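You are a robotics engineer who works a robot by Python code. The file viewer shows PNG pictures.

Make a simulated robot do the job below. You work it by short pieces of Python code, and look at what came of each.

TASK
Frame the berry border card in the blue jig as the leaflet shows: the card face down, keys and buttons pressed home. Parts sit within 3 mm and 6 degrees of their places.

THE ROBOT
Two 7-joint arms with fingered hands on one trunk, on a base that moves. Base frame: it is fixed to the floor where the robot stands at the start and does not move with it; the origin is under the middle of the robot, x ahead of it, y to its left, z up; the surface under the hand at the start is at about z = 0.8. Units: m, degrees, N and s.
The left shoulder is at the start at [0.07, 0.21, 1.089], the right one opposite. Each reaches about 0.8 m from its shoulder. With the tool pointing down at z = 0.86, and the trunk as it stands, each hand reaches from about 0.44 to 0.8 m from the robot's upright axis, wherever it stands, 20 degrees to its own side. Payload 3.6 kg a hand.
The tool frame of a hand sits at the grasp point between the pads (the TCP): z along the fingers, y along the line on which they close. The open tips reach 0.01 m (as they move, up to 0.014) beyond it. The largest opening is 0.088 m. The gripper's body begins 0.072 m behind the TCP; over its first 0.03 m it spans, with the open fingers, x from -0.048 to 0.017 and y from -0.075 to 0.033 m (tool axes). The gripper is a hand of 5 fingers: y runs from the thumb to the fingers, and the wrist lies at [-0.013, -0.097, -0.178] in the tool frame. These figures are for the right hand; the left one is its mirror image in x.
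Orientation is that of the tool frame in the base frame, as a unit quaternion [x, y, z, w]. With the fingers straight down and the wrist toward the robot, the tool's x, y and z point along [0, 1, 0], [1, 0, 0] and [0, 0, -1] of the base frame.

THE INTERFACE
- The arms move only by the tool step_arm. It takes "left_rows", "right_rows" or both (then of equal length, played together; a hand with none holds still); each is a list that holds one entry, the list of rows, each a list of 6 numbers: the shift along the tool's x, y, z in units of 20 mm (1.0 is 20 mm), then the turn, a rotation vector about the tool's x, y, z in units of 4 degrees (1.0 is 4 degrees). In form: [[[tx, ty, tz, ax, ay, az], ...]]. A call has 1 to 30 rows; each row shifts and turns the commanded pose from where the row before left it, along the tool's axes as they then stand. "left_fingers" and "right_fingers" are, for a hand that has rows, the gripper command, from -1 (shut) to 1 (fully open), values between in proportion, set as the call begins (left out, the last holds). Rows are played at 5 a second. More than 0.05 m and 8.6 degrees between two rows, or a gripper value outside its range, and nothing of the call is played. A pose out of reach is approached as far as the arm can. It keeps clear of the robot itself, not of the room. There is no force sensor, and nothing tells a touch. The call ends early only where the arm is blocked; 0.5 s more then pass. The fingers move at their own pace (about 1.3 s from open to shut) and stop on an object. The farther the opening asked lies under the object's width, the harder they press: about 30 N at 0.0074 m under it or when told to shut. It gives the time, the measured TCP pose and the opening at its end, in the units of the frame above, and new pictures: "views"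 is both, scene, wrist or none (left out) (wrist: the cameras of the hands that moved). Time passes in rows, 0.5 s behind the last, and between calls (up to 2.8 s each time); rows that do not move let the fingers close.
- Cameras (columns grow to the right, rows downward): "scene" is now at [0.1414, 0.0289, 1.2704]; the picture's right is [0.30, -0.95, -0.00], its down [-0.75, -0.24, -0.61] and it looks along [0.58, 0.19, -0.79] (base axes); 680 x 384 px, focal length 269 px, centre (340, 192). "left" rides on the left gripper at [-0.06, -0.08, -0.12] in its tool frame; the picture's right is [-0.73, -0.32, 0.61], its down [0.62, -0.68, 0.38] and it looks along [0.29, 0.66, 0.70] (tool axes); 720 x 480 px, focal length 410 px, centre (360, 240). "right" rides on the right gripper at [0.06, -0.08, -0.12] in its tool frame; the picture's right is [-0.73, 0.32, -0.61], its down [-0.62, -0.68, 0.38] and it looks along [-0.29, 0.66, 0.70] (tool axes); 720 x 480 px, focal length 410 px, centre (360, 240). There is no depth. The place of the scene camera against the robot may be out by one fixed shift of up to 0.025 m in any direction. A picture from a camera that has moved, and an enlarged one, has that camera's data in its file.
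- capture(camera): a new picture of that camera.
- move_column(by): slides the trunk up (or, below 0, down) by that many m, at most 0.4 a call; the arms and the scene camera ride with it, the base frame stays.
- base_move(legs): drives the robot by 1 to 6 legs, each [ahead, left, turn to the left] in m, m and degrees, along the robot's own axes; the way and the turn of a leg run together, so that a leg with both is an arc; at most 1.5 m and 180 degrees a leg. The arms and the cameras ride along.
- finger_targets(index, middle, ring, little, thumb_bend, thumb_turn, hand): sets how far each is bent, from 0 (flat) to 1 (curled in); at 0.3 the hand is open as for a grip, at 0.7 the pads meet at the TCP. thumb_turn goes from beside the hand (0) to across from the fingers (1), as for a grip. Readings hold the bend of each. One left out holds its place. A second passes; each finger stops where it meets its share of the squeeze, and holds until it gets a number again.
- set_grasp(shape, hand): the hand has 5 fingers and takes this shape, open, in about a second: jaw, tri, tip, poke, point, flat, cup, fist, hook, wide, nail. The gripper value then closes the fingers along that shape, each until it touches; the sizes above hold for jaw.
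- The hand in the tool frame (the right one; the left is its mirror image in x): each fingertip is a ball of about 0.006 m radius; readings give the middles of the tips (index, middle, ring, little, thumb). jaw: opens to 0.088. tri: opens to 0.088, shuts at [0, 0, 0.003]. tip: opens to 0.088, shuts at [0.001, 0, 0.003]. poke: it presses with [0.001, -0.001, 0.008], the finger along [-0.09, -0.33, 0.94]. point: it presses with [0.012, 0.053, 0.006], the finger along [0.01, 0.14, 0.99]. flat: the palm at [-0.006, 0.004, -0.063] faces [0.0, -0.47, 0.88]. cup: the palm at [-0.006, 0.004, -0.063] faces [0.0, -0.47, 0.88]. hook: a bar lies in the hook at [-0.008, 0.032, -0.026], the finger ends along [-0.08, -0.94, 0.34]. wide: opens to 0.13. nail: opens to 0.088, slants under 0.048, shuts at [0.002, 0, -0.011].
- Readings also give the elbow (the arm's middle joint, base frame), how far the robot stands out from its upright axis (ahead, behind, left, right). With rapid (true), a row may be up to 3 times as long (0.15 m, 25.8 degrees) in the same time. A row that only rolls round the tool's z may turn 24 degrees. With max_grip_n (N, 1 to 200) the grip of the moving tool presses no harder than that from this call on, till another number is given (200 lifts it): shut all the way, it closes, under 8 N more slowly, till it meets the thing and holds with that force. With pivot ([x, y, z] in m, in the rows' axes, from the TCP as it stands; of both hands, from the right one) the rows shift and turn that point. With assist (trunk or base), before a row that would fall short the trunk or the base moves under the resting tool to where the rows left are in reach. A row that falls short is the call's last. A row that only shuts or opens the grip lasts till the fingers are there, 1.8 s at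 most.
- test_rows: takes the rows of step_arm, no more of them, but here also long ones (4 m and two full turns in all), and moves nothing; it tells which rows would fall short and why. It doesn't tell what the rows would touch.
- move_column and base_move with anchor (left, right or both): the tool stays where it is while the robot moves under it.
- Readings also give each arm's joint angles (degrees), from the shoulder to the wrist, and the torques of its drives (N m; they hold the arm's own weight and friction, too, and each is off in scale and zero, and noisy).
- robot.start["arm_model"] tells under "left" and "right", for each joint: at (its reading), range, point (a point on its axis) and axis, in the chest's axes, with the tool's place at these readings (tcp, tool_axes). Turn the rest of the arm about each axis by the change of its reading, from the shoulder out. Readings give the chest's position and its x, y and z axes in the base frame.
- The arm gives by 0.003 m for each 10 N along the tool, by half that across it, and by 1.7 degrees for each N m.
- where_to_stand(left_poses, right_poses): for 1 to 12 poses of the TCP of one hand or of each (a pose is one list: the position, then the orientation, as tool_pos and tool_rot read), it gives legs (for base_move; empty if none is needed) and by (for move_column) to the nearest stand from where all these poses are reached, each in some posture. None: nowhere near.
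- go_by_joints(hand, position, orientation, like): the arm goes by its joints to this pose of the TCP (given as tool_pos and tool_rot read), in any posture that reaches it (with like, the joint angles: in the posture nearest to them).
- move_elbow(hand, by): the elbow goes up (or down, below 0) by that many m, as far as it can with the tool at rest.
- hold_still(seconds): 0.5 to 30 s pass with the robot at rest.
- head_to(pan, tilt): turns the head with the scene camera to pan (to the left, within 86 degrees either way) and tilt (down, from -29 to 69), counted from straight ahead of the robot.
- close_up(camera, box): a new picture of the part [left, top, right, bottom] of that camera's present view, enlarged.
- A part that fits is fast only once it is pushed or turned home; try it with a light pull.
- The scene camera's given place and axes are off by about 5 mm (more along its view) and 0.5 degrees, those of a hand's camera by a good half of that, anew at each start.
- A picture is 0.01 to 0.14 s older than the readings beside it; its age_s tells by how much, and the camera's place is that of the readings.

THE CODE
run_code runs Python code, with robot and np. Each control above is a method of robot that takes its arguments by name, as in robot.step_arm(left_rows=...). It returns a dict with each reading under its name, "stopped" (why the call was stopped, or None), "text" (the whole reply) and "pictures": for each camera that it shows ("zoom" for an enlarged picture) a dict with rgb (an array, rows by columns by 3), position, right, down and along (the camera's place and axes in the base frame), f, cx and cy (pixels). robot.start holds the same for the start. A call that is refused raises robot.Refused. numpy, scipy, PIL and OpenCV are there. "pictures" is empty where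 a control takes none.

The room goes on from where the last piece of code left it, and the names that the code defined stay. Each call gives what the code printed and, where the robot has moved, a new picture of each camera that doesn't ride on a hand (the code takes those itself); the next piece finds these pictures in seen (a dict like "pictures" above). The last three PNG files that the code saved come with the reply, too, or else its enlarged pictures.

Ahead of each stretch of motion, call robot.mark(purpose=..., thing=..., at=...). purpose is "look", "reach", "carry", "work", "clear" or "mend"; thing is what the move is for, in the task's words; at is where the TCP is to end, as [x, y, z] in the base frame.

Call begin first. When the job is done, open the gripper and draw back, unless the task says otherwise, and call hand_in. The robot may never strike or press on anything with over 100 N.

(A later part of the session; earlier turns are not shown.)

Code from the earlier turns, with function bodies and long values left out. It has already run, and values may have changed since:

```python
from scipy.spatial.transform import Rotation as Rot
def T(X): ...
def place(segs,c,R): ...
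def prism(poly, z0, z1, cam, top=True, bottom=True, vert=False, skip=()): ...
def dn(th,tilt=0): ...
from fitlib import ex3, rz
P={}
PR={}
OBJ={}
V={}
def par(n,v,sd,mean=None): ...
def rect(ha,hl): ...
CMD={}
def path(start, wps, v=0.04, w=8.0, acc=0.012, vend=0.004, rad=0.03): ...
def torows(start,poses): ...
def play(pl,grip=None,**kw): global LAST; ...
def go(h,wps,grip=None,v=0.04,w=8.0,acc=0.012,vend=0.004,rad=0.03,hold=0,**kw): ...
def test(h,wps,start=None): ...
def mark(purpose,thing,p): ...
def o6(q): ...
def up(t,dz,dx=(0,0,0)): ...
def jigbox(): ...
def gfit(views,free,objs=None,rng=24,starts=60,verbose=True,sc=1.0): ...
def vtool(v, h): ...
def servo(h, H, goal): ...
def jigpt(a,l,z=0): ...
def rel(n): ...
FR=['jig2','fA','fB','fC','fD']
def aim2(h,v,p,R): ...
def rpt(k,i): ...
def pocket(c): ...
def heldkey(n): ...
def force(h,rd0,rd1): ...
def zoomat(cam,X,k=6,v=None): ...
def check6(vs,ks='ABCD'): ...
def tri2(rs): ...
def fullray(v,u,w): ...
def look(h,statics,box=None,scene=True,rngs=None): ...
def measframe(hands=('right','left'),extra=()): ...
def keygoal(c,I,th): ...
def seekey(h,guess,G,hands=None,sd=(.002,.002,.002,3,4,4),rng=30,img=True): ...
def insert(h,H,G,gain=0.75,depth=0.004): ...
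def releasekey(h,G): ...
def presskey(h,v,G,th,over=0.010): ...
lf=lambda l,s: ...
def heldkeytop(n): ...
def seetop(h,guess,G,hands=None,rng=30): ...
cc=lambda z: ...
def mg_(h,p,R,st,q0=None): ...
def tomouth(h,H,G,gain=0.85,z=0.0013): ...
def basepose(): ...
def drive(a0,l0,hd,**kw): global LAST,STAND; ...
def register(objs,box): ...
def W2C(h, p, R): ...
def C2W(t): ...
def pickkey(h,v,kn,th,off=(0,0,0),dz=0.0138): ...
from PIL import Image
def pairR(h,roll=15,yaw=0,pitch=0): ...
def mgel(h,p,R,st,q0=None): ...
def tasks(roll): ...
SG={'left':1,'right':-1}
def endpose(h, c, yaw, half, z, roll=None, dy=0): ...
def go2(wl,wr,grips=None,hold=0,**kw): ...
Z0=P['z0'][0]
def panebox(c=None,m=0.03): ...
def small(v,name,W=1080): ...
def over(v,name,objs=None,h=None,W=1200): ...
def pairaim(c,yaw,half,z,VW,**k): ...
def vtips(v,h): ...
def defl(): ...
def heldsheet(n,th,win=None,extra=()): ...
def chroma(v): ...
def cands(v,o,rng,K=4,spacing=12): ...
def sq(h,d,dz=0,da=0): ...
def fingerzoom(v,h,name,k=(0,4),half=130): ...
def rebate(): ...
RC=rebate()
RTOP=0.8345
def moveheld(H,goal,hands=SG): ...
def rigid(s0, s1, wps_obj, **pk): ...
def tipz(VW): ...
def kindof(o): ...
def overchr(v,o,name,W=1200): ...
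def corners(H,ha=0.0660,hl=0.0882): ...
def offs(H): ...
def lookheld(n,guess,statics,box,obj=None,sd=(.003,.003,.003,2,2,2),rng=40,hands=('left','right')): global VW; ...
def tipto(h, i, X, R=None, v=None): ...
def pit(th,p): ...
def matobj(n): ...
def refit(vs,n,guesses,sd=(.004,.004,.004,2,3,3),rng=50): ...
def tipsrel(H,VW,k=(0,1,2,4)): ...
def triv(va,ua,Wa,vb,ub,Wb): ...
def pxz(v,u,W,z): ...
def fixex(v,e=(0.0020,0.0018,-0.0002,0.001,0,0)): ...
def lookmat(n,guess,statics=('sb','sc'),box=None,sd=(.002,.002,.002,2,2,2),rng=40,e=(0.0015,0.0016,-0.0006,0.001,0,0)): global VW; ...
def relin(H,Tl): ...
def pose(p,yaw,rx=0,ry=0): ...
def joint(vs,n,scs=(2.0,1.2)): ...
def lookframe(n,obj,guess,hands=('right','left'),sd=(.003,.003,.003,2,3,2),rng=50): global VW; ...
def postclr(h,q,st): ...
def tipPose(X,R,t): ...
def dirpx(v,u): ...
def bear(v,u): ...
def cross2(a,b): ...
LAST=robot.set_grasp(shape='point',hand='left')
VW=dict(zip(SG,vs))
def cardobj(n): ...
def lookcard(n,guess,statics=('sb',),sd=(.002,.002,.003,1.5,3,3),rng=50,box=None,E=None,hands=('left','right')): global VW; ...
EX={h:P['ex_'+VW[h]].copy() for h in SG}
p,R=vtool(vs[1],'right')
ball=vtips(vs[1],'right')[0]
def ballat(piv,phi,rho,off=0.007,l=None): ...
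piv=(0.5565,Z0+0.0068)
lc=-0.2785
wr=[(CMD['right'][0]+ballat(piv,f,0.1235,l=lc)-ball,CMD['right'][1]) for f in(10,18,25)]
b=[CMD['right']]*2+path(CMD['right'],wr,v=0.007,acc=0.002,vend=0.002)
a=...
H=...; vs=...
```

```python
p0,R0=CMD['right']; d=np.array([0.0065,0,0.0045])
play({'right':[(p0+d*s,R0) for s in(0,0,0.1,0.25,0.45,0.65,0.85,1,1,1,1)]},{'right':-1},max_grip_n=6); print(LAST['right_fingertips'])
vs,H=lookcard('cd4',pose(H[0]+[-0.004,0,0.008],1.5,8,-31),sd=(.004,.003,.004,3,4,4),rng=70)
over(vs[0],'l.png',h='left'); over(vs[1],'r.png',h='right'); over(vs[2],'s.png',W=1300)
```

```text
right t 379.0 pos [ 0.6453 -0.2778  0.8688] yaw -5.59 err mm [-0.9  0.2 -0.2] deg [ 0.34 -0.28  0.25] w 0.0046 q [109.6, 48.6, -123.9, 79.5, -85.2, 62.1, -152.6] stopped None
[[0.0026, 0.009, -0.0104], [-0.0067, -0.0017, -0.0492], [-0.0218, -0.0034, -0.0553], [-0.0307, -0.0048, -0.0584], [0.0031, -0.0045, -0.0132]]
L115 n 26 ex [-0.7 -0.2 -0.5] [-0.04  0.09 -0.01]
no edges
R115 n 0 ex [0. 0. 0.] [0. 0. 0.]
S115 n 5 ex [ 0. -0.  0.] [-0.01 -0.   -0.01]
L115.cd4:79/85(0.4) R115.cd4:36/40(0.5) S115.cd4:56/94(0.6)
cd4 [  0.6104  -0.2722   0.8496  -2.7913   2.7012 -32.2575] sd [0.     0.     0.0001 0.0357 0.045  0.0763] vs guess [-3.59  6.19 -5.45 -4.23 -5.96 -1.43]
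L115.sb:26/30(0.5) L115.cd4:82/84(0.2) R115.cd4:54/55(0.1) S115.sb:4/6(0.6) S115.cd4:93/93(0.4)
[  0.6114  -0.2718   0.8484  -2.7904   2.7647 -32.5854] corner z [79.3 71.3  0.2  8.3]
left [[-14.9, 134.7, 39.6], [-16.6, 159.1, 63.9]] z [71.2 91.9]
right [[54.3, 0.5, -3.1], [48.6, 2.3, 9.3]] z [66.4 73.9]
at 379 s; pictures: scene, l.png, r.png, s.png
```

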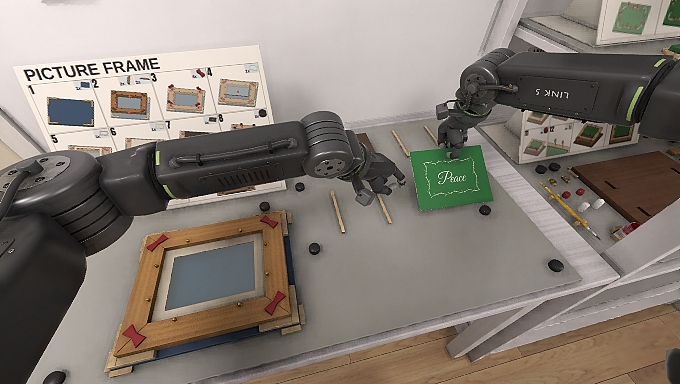

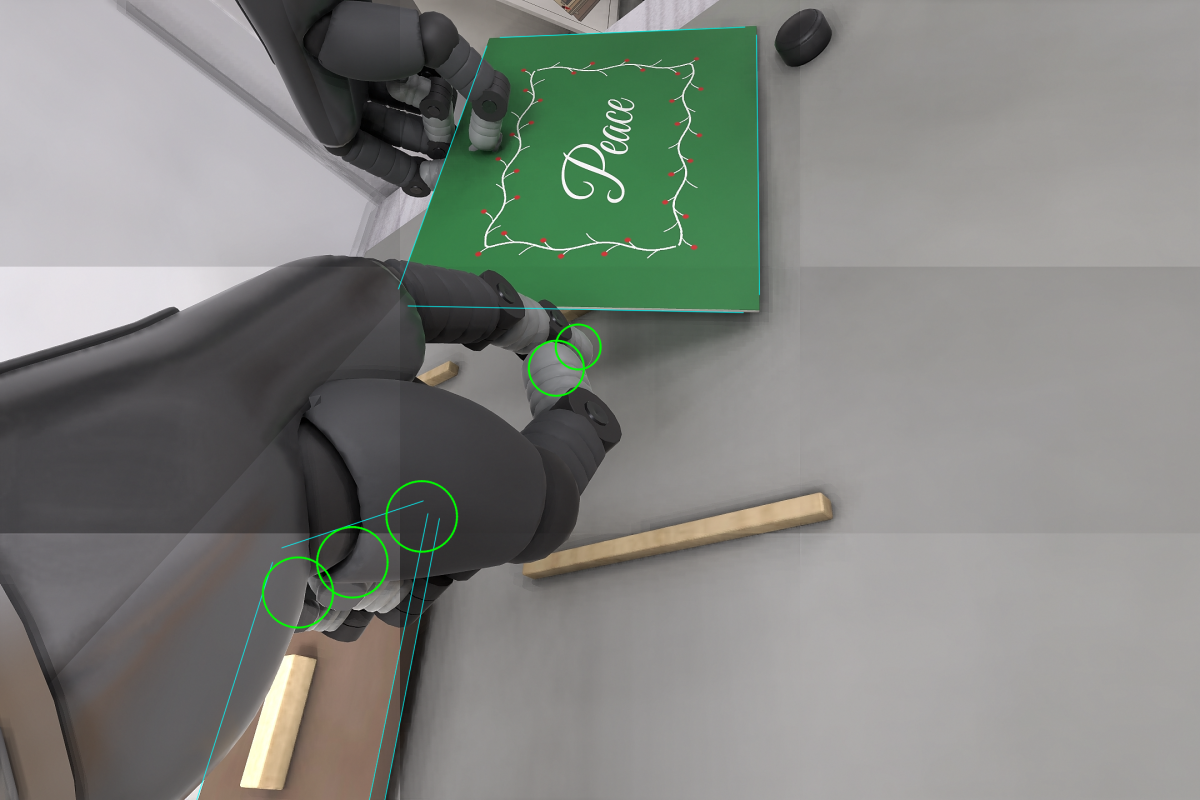

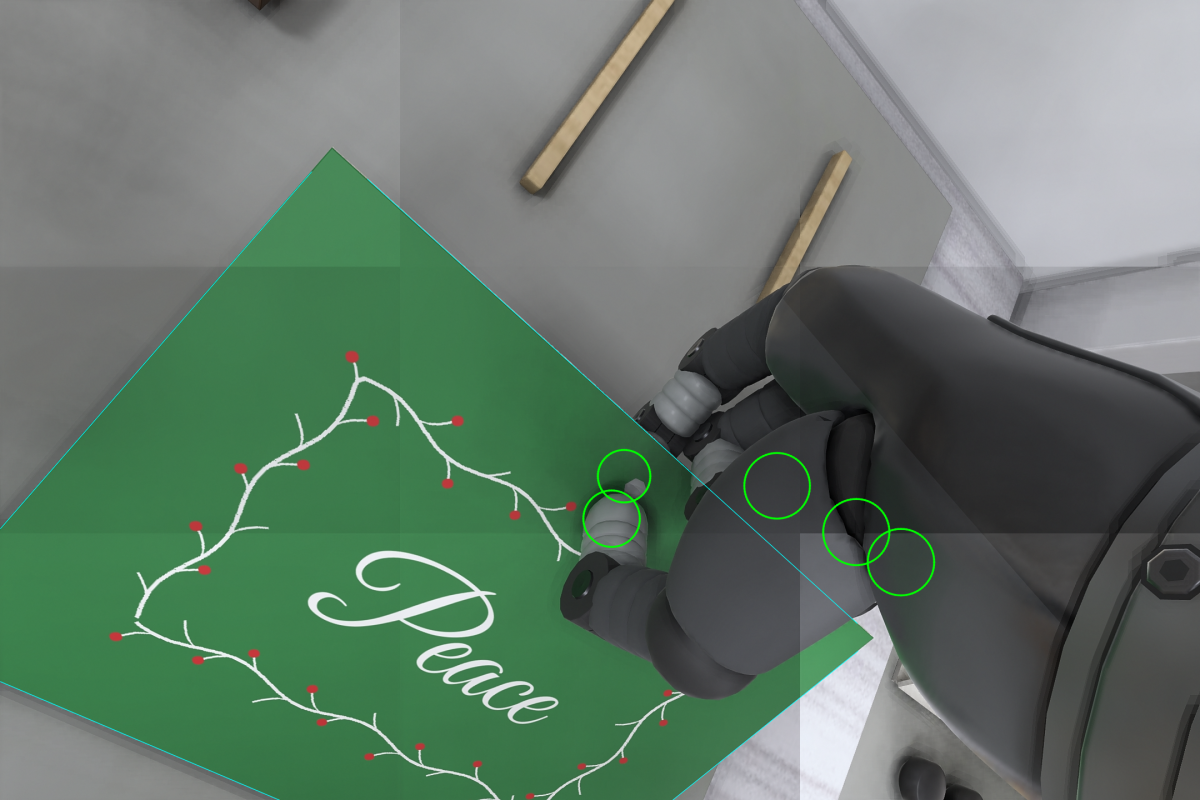

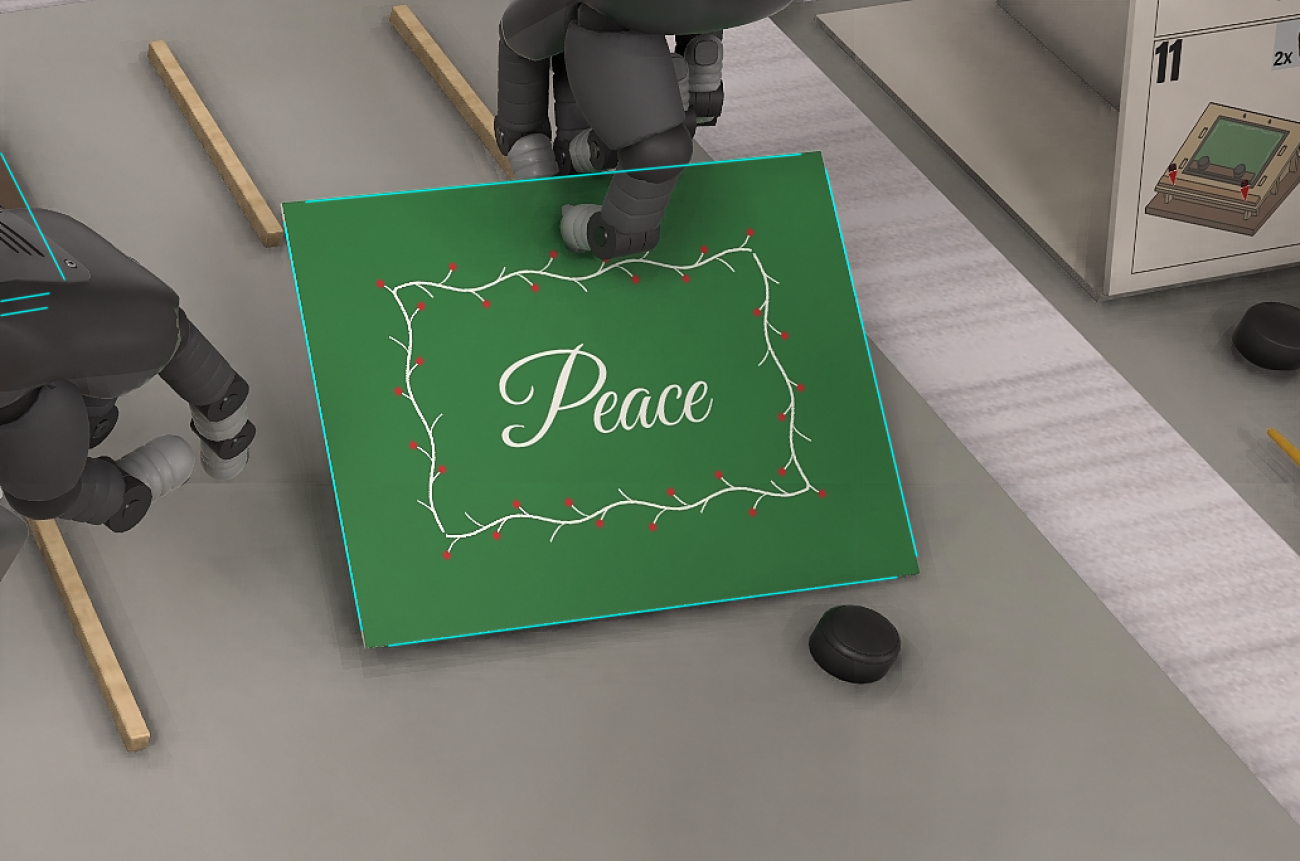

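```python
mark('carry','berry card',[0.585,-0.27,0.975])
PIN=np.array([0.0028,0.002,-0.0115]); p,R=vtool(vs[1],'right'); off=CMD['right'][0]-p; X0=p+R@PIN; print(X0,X0[2]-Z0)
def pinp(a,l,z,th,pt,rl=0): 
    R=ex3(np.radians([rl,0,0]))@pit(th,pt); return np.array([a,l,Z0+z])-R@PIN+off,R
l_=X0[1]
wr=[pinp(0.634,l_,0.093,-3,-20,-3),pinp(0.608,l_,0.111,-2,-16,-1),pinp(0.592,l_,0.135,-1,-10),pinp(0.585,l_,0.170,0,-4)]
test('right',wr)
go('right',wr,v=0.008,w=2,acc=0.002,vend=0.002,rad=0.02,hold=2,max_grip_n=3.5); print(LAST['right_fingertips'],T(LAST['right_elbow']))
def hang(Xp,yaw,phi,dl=0,rho=0.054):
    R=rz(yaw)@ex3(np.radians([0,-phi,0])); return np.array(Xp)-R@[rho,dl,0.0006],R
def boxof(H,m=0.03): return [list(x+d) for x in corners(H) for d in(np.full(3,m),np.full(3,-m))]
g=hang([0.585,l_,Z0+0.170],0,87)
vs=look(['left','right'],['sb'],box=boxof(g)); VW=dict(zip(SG,vs))
small(vs[0],'l.png'); small(vs[1],'r.png'); small(vs[2],'s.png')
```

```text
[ 0.6528 -0.2733  0.8786] 0.06995291877116683
every row is in reach
right fingertips at the last pose, as now bent (base frame): [[0.639, -0.135, 0.977], [0.633, -0.147, 1.015], [0.635, -0.161, 1.021], [0.636, -0.171, 1.025], [0.625, -0.138, 0.98]]
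right t 382.9 pos [ 0.5826 -0.2785  0.9655] yaw -0.15 err mm [ 0.7 -0.9 -1.9] deg [ 0.31  0.21 -0.17] w 0.0018 q [124.8, 72.8, -118.4, 108.3, -95.8, 63.0, -147.9] stopped None
[[0.0033, 0.0065, -0.0116], [-0.0069, -0.0027, -0.0458], [-0.0212, -0.005, -0.0518], [-0.0307, -0.0055, -0.0565], [0.0015, -0.0042, -0.0114]] [ 0.2256 -0.4012  1.1393]
L116 n 27 ex [-0.8 -0.8 -0.4] [-0.05  0.1  -0.06]
R116 n 79 ex [-1.1  1.2 -0.9] [0.07 0.16 0.1 ]
no edges
S116 n 0 ex [0. 0. 0.] [0. 0. 0.]
at 383 s; pictures: scene, l.png, r.png, s.png
```

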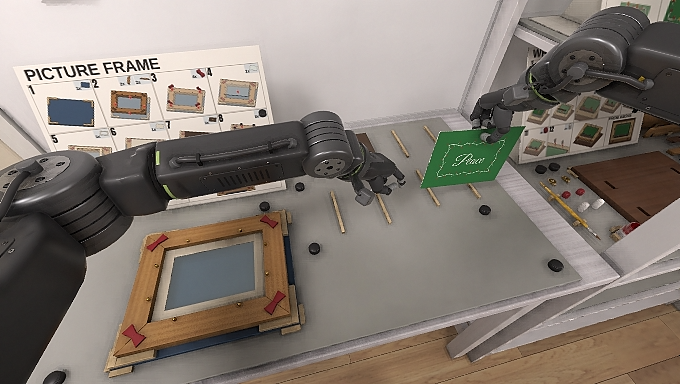

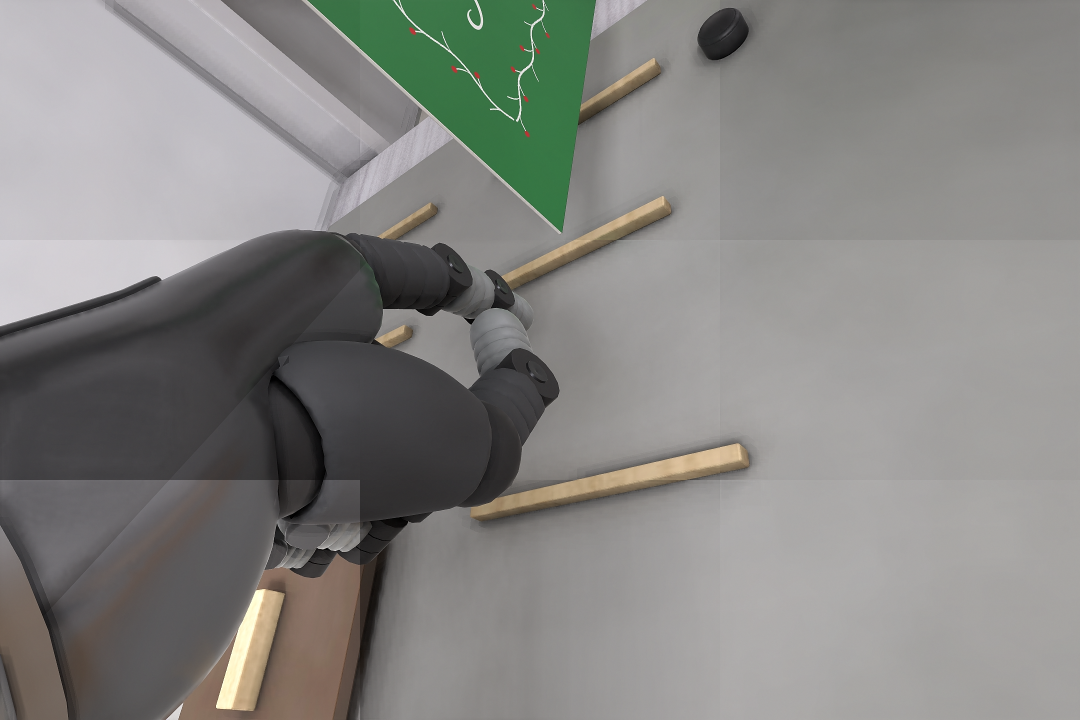

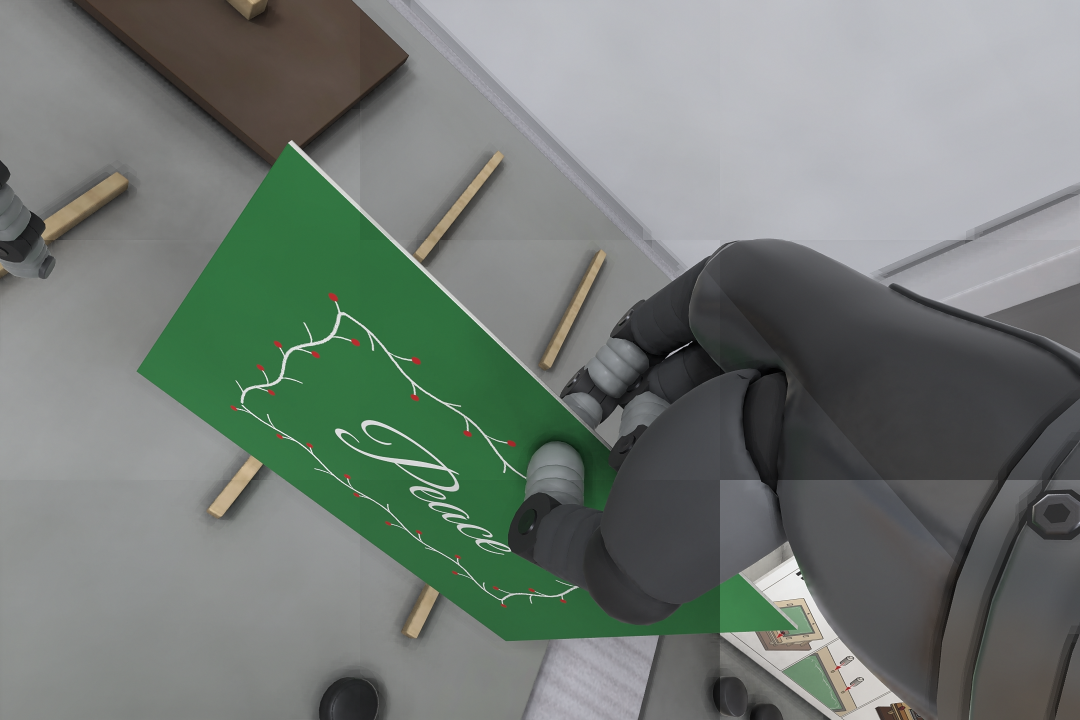

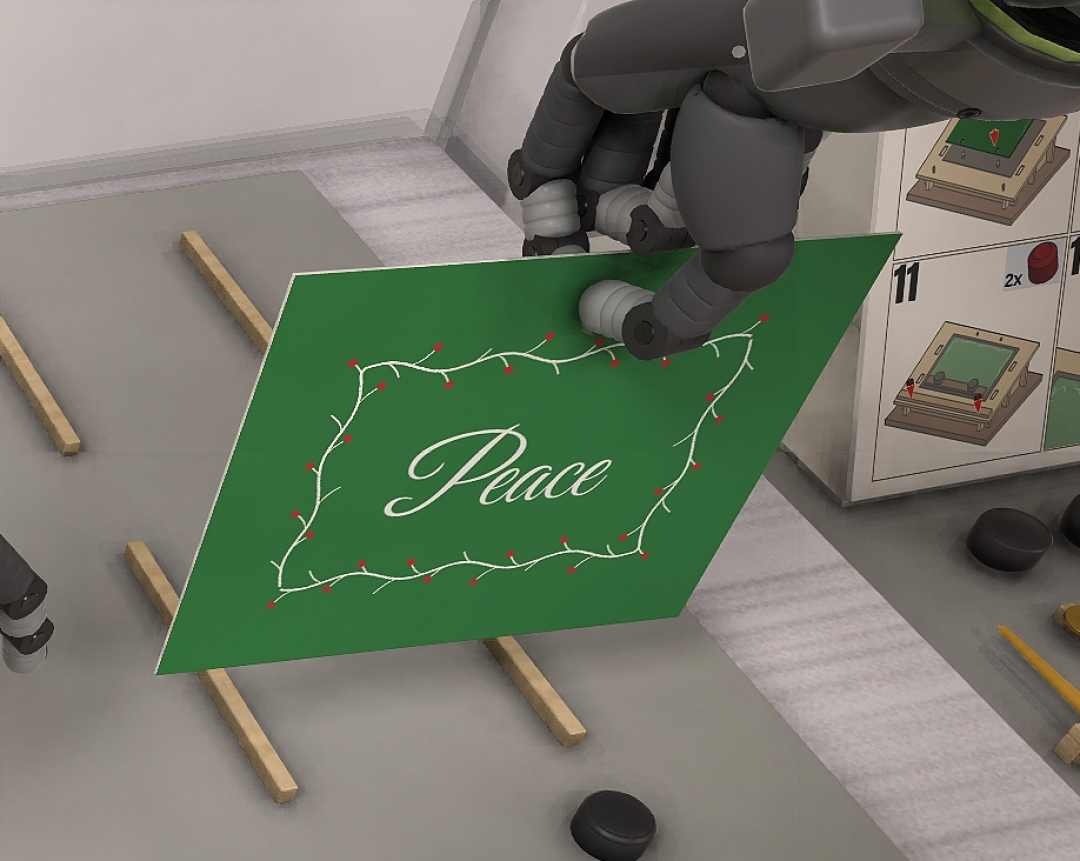

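```python
def sheetR(p,R,cam,th=0.0012):
    ha,hl=P['sd'][0],P['sd'][1]; c_=R.T@(cam-p); S=prism(rect(ha,hl),0,th,c_)
    for i in range(4):
        if S[2*i+1] is not None and S[2*i] is not None: S[2*i+(0 if c_[2]>0 else 1)]=None
    return place(S,p,R)
def fitcard(vs,n,G,sd=(.003,.003,.003,3,3,3),rng=50,free_ex=True):
    Rr=G[1].copy(); par(n,np.r_[G[0],0,0,0],sd)
    OBJ[n]=([n],lambda P,cam:sheetR(P[n][:3],ex3(np.radians(P[n][3:]))@Rr,cam),2.0)
    for v in vs: V[v]['objs']=[o for o in V[v]['objs'] if o!=n]+[n]
    gfit(vs,[n],[n],rng,250,verbose=False)
    for v in vs: PR['ex_'+v]=(P['ex_'+v].copy(),np.array([0.0002 if v[0]=='S' else 0.0007]*3+[0.0005 if v[0]=='S' else 0.0015]*3))
    for sc in(2,1.2): gfit(vs,[n]+['ex_'+v for v in vs],None,int(12*sc),60,sc=sc,verbose=sc<2)
    H=(P[n][:3].copy(),ex3(np.radians(P[n][3:]))@Rr); desc(H); return H
def desc(H):
    x,y=H[1][:,0],H[1][:,1]; print('card c',H[0].round(4),'phi %.1f yaw %.2f roll %.2f'%(np.degrees(np.arctan2(x[2],x[0]*y[1]-x[1]*y[0])),np.degrees(np.arctan2(-y[0],y[1])),np.degrees(np.arcsin(y[2]))),'corners rel',((corners(H)-np.r_[RC,RTOP])*1000).round(1).tolist())
C4=np.array([triv(vs[1],a,1080,vs[2],b,1080)[0] for a,b in(((291,143),(294,274)),((800,630),(901,234)),((506,640),(680,616)),((138,371),(157,674)))])
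M=np.array([[a*0.066,l*0.0882,0] for a,l in((1,1),(1,-1),(-1,-1),(-1,1))]); Rk=Rot.align_vectors(C4-C4.mean(0),M)[0].as_matrix()
H=fitcard(vs,'cd5',(C4.mean(0),Rk)); tipsrel(H,{'right':vs[1]},(0,4))
for st in((0.0,0.15,3,0),(-0.03,0.18,0,0),(0.0,0.2,0,0),(-0.04,0.15,5,0),(-0.06,0.15,8,0),(-0.08,0.2,0,0)):
    print(st,[int(mgel('right',p_,pit(0,pt),st)[0]) for p_,pt in(([0.567,0.237,0.98],0),([0.53,0.237,0.93],10),([0.48,0.237,0.88],12),([0.46,0.237,0.84],10))],int(mgel('right',[0.783,-0.058,0.83],dn(0),st)[0]),int(mgel('right',[0.5075,0.237,0.845],dn(0),st)[0]))
over(vs[1],'r.png',h='right')
```

```text
L116.sb:23/27(0.6) L116.cd5:41/41(0.4) R116.sb:77/79(0.2) R116.cd5:90/90(0.1) S116.cd5:89/96(0.4)
card c [ 0.5835 -0.2713  0.9239] phi 86.0 yaw -0.98 roll 4.47 corners rel [[82.1, -425.4, 161.9], [79.1, -601.2, 148.2], [69.9, -590.8, 16.9], [72.9, -415.0, 30.6]]
right [[51.4, 2.0, -3.2], [51.4, 0.1, 7.5]] z [166.4 167. ]
(0.0, 0.15, 3, 0) [14, 14, 11, 10] -7 15
(-0.03, 0.18, 0, 0) [15, 16, 13, 12] -26 17
(0.0, 0.2, 0, 0) [16, 15, 12, 10] -18 16
(-0.04, 0.15, 5, 0) [14, 15, 12, 11] -20 16
(-0.06, 0.15, 8, 0) [14, 14, 12, 11] -24 16
(-0.08, 0.2, 0, 0) [16, 18, 15, 14] -44 19
at 383 s; pictures: r.png
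```

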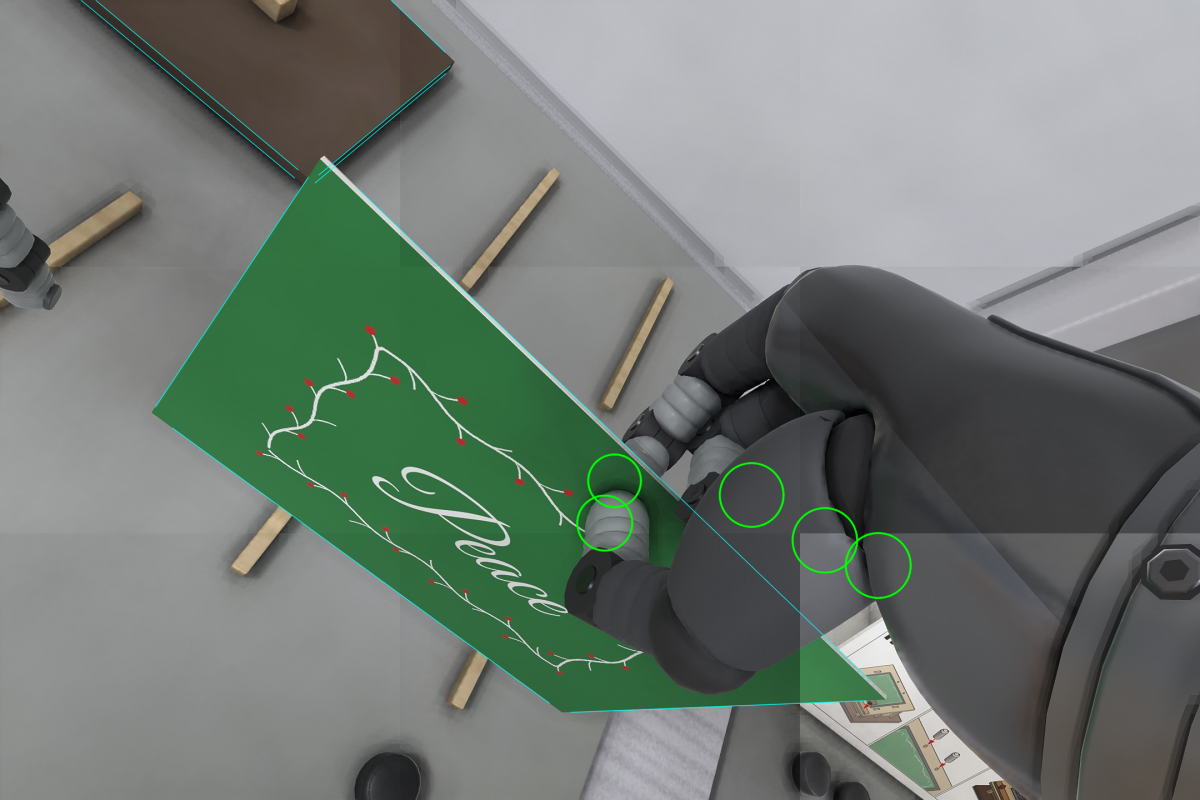

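```python
Tl=vtool(vs[1],'right'); INH=(Tl[1].T@(H[0]-Tl[0]),Tl[1].T@H[1])
st=(0.045,0.135,8,0)
print([int(mgel('right',p_,pit(0,pt),st)[0]) for p_,pt in(([0.567,0.237,0.98],0),([0.53,0.237,0.93],10),([0.48,0.237,0.88],12),([0.46,0.237,0.84],10))],int(mgel('right',[0.783,-0.058,0.83],dn(0),st)[0]),int(mgel('right',[0.5075,0.237,0.845],dn(0),st)[0]))
mark('carry','berry card',[0.567,0.237,0.955])
drive(*st[:3])
v=register(FR+['sb'],[list(x) for x in np.r_[jigbox(),[[0.87,-0.15,0.81]]]])
def cardat(low,phi,yaw=0.12):
    # pose with the middle of the card's free long edge at low
    R=rz(yaw)@ex3(np.radians([0,-phi,0])); return np.array(low)+R@[0.066,0,0],R
def toolforcard(G): R=G[1]@INH[1].T; return G[0]-R@INH[0],R
G1=cardat(np.r_[RC+[0.059,0],RTOP+0.012],90); t1=toolforcard(G1); print(t1[0],t1[1].round(2))
PK=(np.array([0.44,0.44,0.945]),pit(-62,0))
wl=[(np.array([0.50,0.22,0.935]),pit(-58,0)),PK]; wr=[(CMD['right'][0]+[-0.01,0.05,0.014],t1[1]),up(t1,0.016,(0,-0.08,0)),up(t1,0.012),t1]
print(robot.test_rows(left_rows=[torows(CMD['left'],wl)],right_rows=[torows(CMD['right'],wr)])['text'][:300])
```

```text
[13, 12, 10, 8] 33 13
drive None [0.0451 0.1363 8.0704] [0.563, 0.267, 0.291, 0.568]
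left t 384.9 pos [0.5475 0.0572 0.876 ] yaw -51.92 err mm [0. 0. 0.] deg [0. 0. 0.] w 0.0807 q [83.5, 11.0, -89.0, 93.6, 64.5, -52.0, 29.1] stopped None
right t 384.9 pos [ 0.6028 -0.1287  0.9662] yaw 12.94 err mm [0. 0. 0.] deg [0. 0. 0.] w 0.0015 q [124.8, 72.8, -118.4, 108.3, -95.9, 63.0, -147.8] stopped None
S117.jig2:132/168(0.7) S117.fA:80/88(0.2) S117.fB:81/89(0.2) S117.fC:130/140(0.4) S117.fD:72/85(0.4) S117.sb:84/93(0.5)
g [-0.79 -1.13 -0.4 ] [ 0.02 -0.04 -0.03]
[0.5632 0.2346 0.9526] [[-0.01  1.   -0.01]
 [ 1.    0.01 -0.07]
 [-0.07 -0.01 -1.  ]]
Traceback (most recent call last):
  File "code176", line 15, in <module>
    print(robot.test_rows(left_rows=[torows(CMD['left'],wl)],right_rows=[torows(CMD['right'],wr)])['text'][:300])
          ~~~~~~~~~~~~~~~^^^^^^^^^^^^^^^^^^^^^^^^^^^^^^^^^^^^^^^^^^^^^^^^^^^^^^^^^^^^^^^^^^^^^^^^^
Refused: give rows for one hand, or as many for the one as for the other
at 385 s; pictures: scene, 2531_zoom.png, 2532_zoom.png, 2533_zoom.png
```

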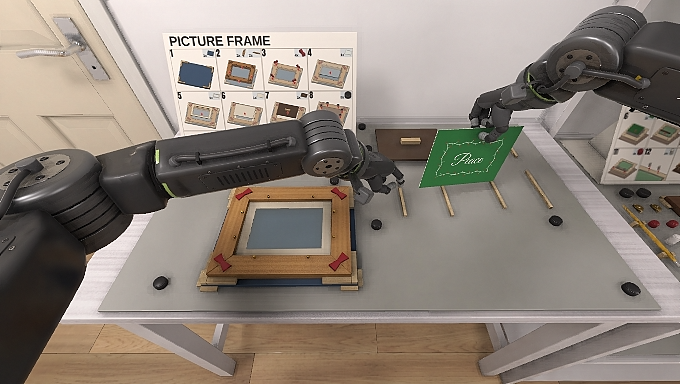

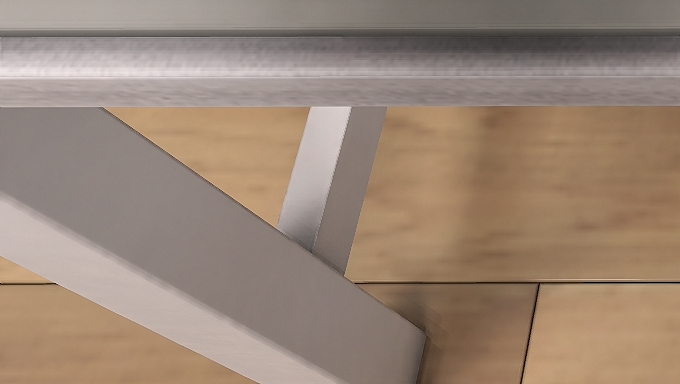

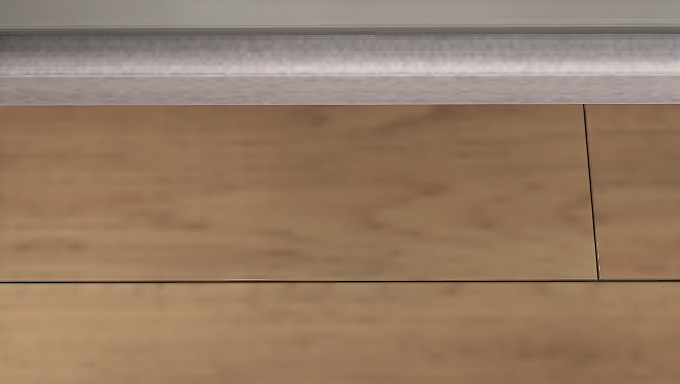

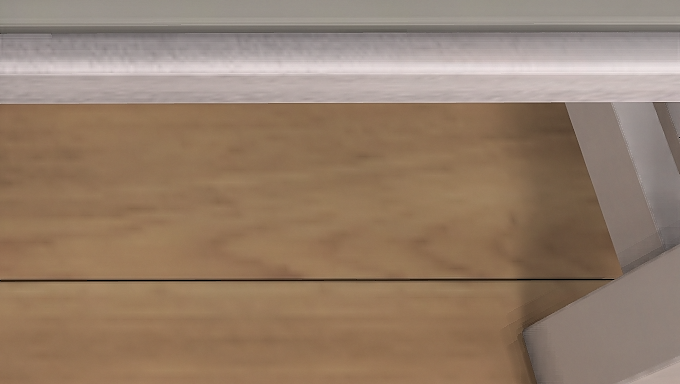

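```python
test('left',wl); test('right',wr)
a=path(CMD['left'],wl,v=0.035,w=6,acc=0.008,rad=0.06); b=[CMD['right']]*2+path(CMD['right'],wr,v=0.022,w=3,acc=0.003,vend=0.002,rad=0.04)
play({'left':a,'right':b+[b[-1]]*2})
def cardbox(G): return jigbox()+boxof(G,0.01)
vs=look(['right','left'],FR,box=cardbox(G1)); VW={'right':vs[0],'left':vs[1]}
Tl=vtool(vs[0],'right'); G=(Tl[0]+Tl[1]@INH[0],Tl[1]@INH[1])
H=fitcard(vs,'cd6',G,rng=70); tipsrel(H,{'right':vs[0]},(0,4))
over(vs[0],'r.png',h='right'); over(vs[1],'l.png'); over(vs[2],'s.png')
```

```text
every row is in reach
left fingertips at the last pose, as now bent (base frame): [[0.355, 0.482, 0.944], [0.332, 0.539, 0.992], [0.34, 0.549, 0.996], [0.348, 0.555, 1.0], [0.336, 0.499, 0.967]]
right hand would fall short: row 2, 3, 4 (row 2: the arm would meet the other arm; short by 0.051 m and 0.0 degrees; the last pose is in reach with the trunk moved by -0.05 m; with assist the robot looks for a place from which the rows are in reach)
right fingertips at the last pose, as now bent (base frame): [[0.502, 0.361, 0.963], [0.494, 0.352, 0.999], [0.495, 0.338, 1.006], [0.497, 0.328, 1.011], [0.491, 0.359, 0.965]]
left t 391.7 pos [0.4393 0.4411 0.9447] yaw -62.04 err mm [-0.7  1.1 -0.3] deg [-0.26  0.2  -0.04] w 0.0807 q [83.6, 75.9, -75.1, 115.5, 111.9, -66.8, -33.2] stopped None
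right t 391.7 pos [0.5635 0.2351 0.9529] yaw 0.72 err mm [0.4 0.4 0.3] deg [0.09 0.11 0.05] w 0.0015 q [122.7, 7.0, -118.4, 97.3, -97.5, 69.6, -83.5] stopped None
R118 n 113 ex [ 2.   3.8 -0.9] [ 0.01 -0.06  0.11]
L118 n 339 ex [2.3 0.5 0.3] [-0.08 -0.04 -0.04]
S118 n 491 ex [ 0.1 -0.1 -0.2] [ 0.03 -0.01  0.02]
R118.jig2:44/45(0.5) R118.fA:38/44(0.3) R118.fB:10/13(0.2) R118.fD:13/16(0.9) R118.cd6:88/90(0.1) L118.jig2:91/97(0.2) L118.fA:75/86(0.2) L118.fB:44/59(0.4) L118.fC:82/112(0.6) L118.fD:8/10(0.6) L118.cd6:67/72(0.2) S118.jig2:130/155(0.5) S118.fA:82/89(0.2) S118.fB:82/92(0.4) S118.fC:135/140(0.3) S118.fD:21/32(0.9) S118.cd6:87/91(0.4)
card c [0.5645 0.2407 0.9107] phi 86.7 yaw -0.27 roll 1.07 corners rel [[61.2, 90.8, 143.7], [60.4, -85.5, 140.4], [52.8, -83.0, 8.6], [53.6, 93.3, 12.0]]
right [[52.6, 2.2, -3.6], [53.7, 2.0, 7.1]] z [154.4 156.1]
at 392 s; pictures: scene, r.png, l.png, s.png
```

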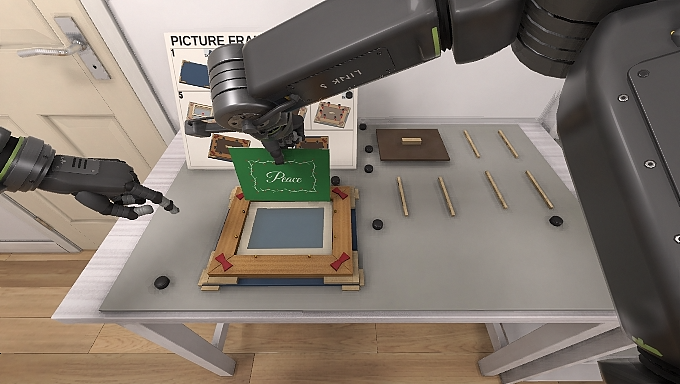

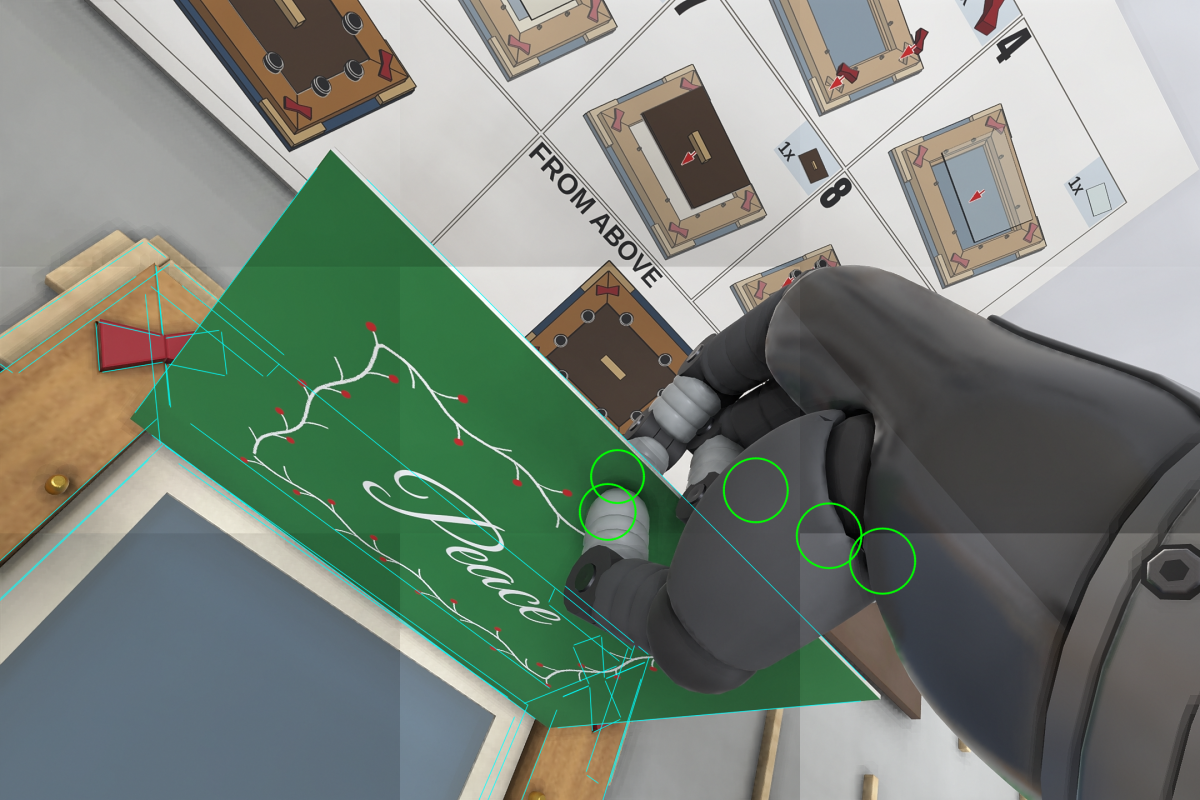

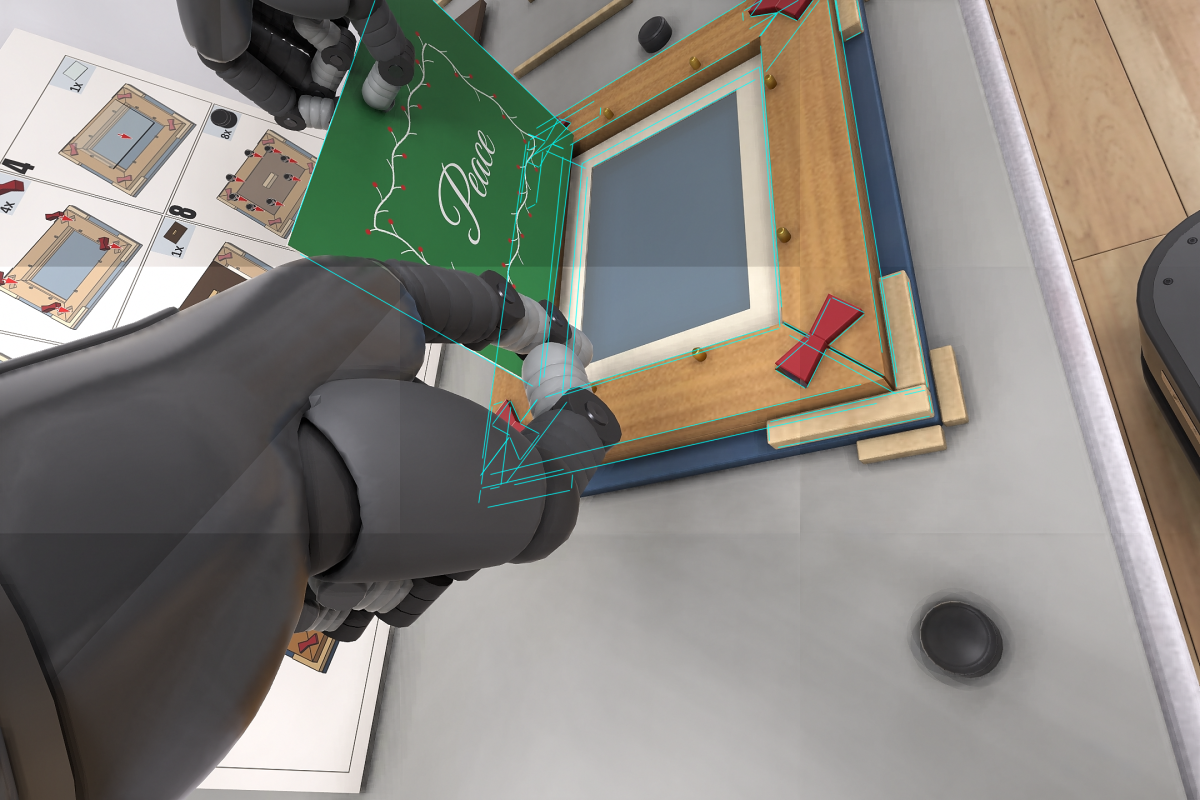

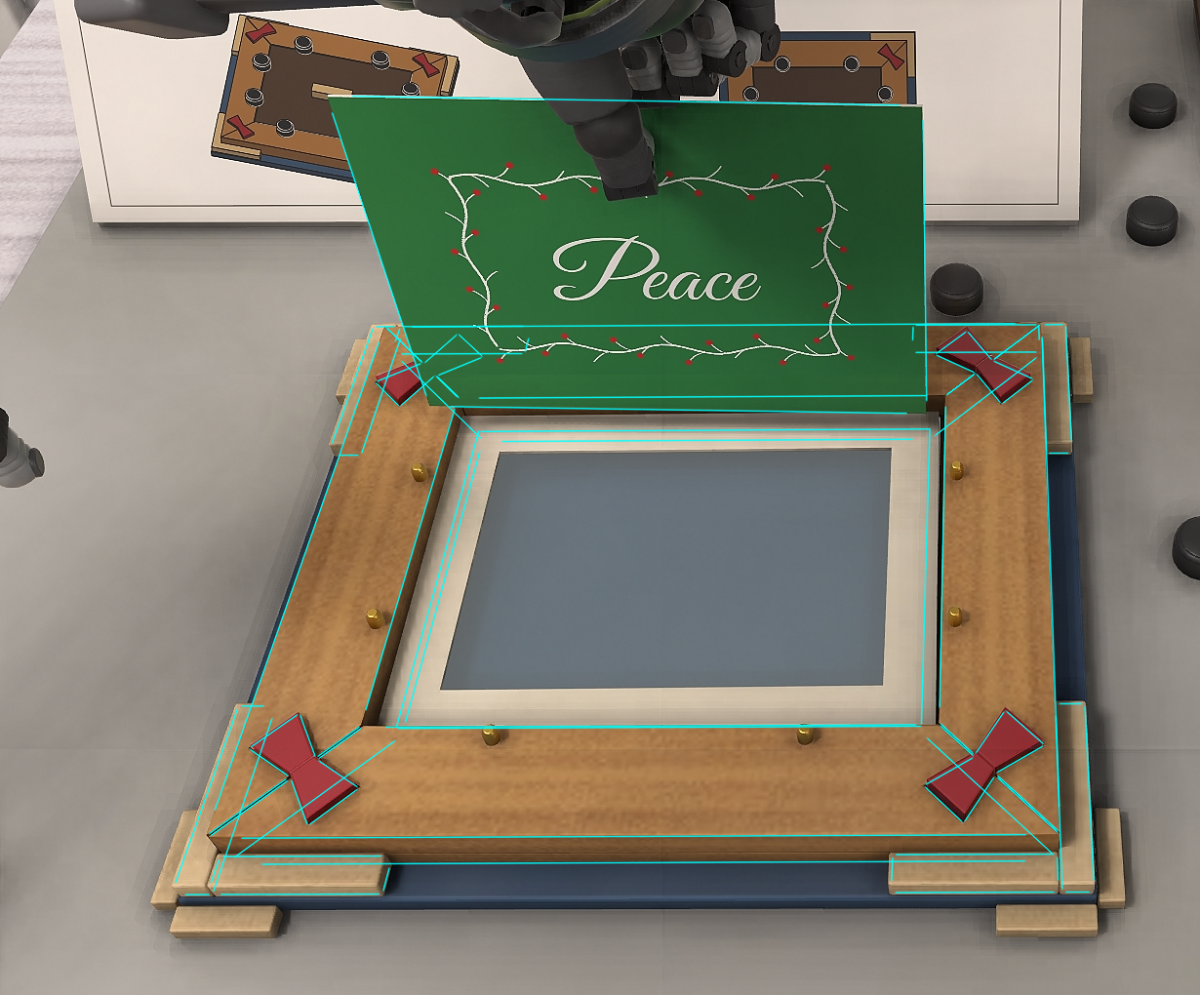

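```python
G2=cardat(np.r_[RC+[0.059,0.0],RTOP+0.0025],92)
go('right',[servo('right',H,G2)],v=0.003,w=1.2,acc=0.001,vend=0.001,hold=2)
def lookc(n,G,rng=50):
    global VW
    vs=look(['right','left'],FR,box=cardbox(G)); VW={'right':vs[0],'left':vs[1]}
    H=fitcard(vs,n,G,rng=rng); tipsrel(H,{'right':vs[0]},(0,4)); return vs,H
vs,H=lookc('cd7',G2); over(vs[2],'s.png')
```

```text
right t 393.4 pos [0.5585 0.2316 0.9453] yaw 1.29 err mm [-0.5  0.1  0.6] deg [0.1  0.17 0.25] w 0.0015 q [123.7, 5.9, -120.5, 101.8, -103.6, 70.0, -76.8] stopped None
R119 n 130 ex [ 1.3  3.2 -0.1] [-0.06 -0.    0.  ]
L119 n 340 ex [2.1 0.4 0.3] [-0.1  -0.07 -0.02]
S119 n 491 ex [-0.1 -0.  -0.2] [ 0.02 -0.02  0.03]
R119.jig2:44/44(0.6) R119.fA:42/45(0.1) R119.fB:16/17(0.2) R119.fD:24/26(0.8) R119.cd7:87/88(0.3) L119.jig2:92/98(0.2) L119.fA:72/84(0.2) L119.fB:46/61(0.5) L119.fC:88/111(0.6) L119.fD:9/9(0.6) L119.cd7:61/72(0.3) S119.jig2:131/157(0.5) S119.fA:81/90(0.2) S119.fB:83/90(0.4) S119.fC:125/139(0.4) S119.fD:22/30(0.9) S119.cd7:85/88(0.2)
card c [0.5635 0.2365 0.9024] phi 91.2 yaw 0.81 roll 0.30 corners rel [[53.4, 87.5, 134.4], [55.8, -88.9, 133.4], [58.6, -88.1, 1.5], [56.1, 88.3, 2.4]]
right [[54.3, 1.8, -2.0], [55.2, 1.7, 8.7]] z [148.1 148.8]
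at 393 s; pictures: scene, s.png
```

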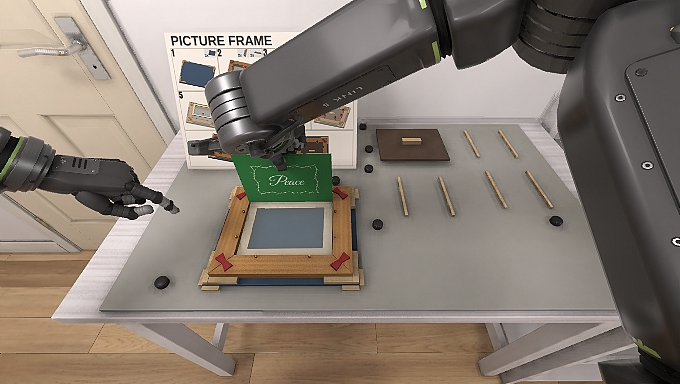

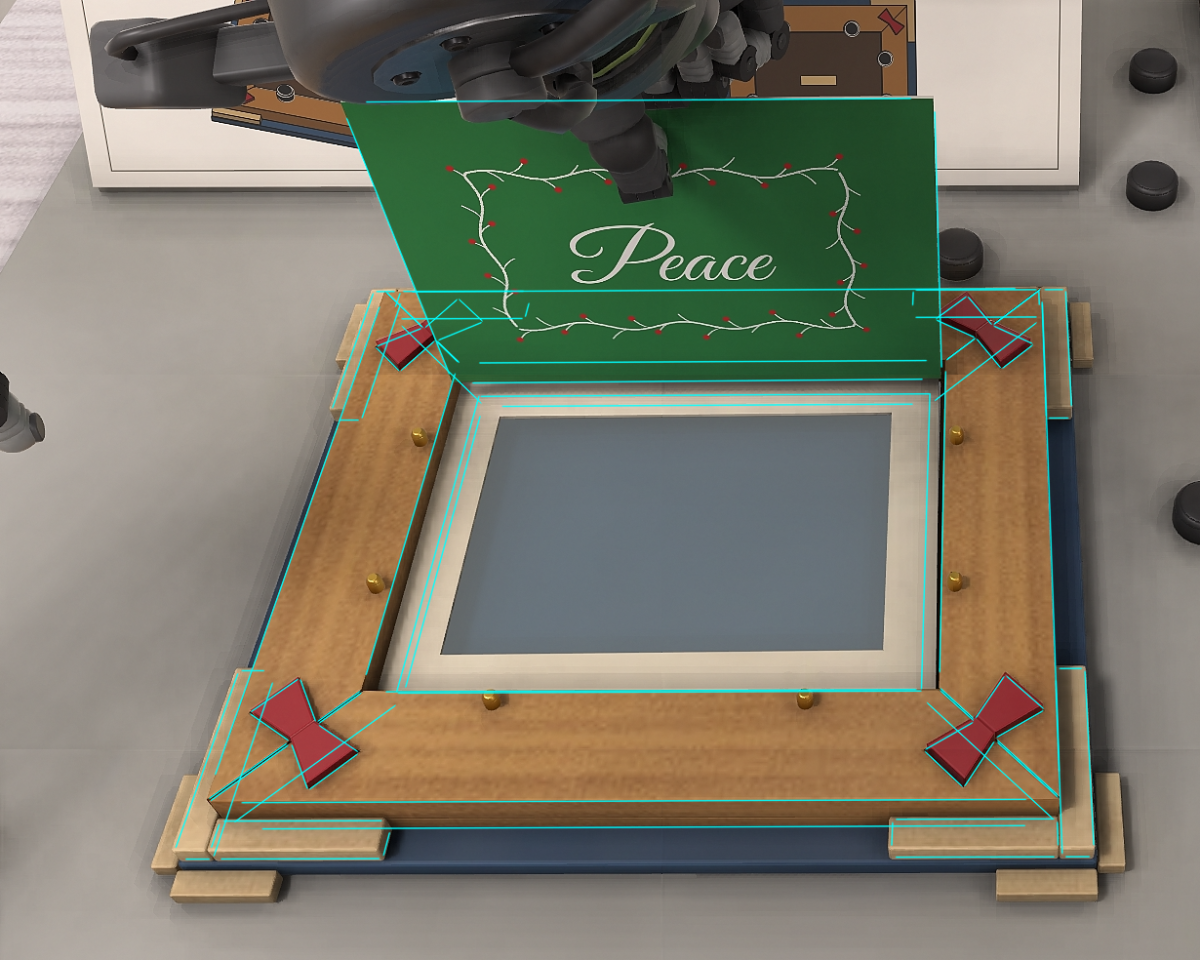

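```python
G3=cardat(np.r_[RC+[0.0595,0.0],RTOP-0.004],93); G4=cardat(np.r_[RC+[0.0665,0.0],RTOP-0.0092],106)
wr=[servo('right',H,G3)+(0.002,),servo('right',H,G4)]; print(wr[-1][1].round(2))
go('right',wr,v=0.005,w=2.5,acc=0.0015,vend=0.0015,rad=0.002,hold=1)
vs,H=lookc('cd8',G4); over(vs[2],'s.png'); over(vs[1],'l.png')
```

```text
[[ 0.03  0.94  0.34]
 [ 1.    0.01 -0.1 ]
 [-0.09  0.34 -0.94]]
right t 395.8 pos [0.5402 0.2315 0.931 ] yaw 0.53 err mm [-0.4 -0.5  2.5] deg [-0.08  0.1   0.09] w 0.0018 q [125.6, -1.2, -125.3, 111.5, -117.7, 77.3, -55.0] stopped None
R120 n 106 ex [ 1.9  1.7 -0.4] [-0.07  0.17  0.04]
L120 n 341 ex [2.3 0.4 0.3] [-0.09 -0.04 -0.05]
S120 n 436 ex [-0.1 -0.  -0.2] [ 0.02 -0.02  0.03]
R120.jig2:27/31(0.3) R120.fA:41/41(0.3) R120.fB:16/16(0.1) R120.fD:19/24(0.8) R120.cd8:85/89(0.2) L120.jig2:91/95(0.2) L120.fA:77/84(0.3) L120.fB:50/64(0.3) L120.fC:84/110(0.5) L120.fD:9/11(0.4) L120.cd8:60/68(0.3) S120.jig2:127/145(0.6) S120.fA:48/54(0.2) S120.fB:81/90(0.5) S120.fC:130/140(0.4) S120.fD:17/22(0.8) S120.cd8:46/58(0.5)
card c [0.5533 0.2377 0.8896] phi 104.1 yaw 2.54 roll -0.04 corners rel [[25.8, 88.4, 119.0], [33.6, -87.9, 119.1], [65.8, -86.5, -8.9], [57.9, 89.7, -9.0]]
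right [[53.9, -0.9, -3.2], [54.6, -0.5, 7.5]] z [134. 132.]
at 396 s; pictures: scene, s.png, l.png
```

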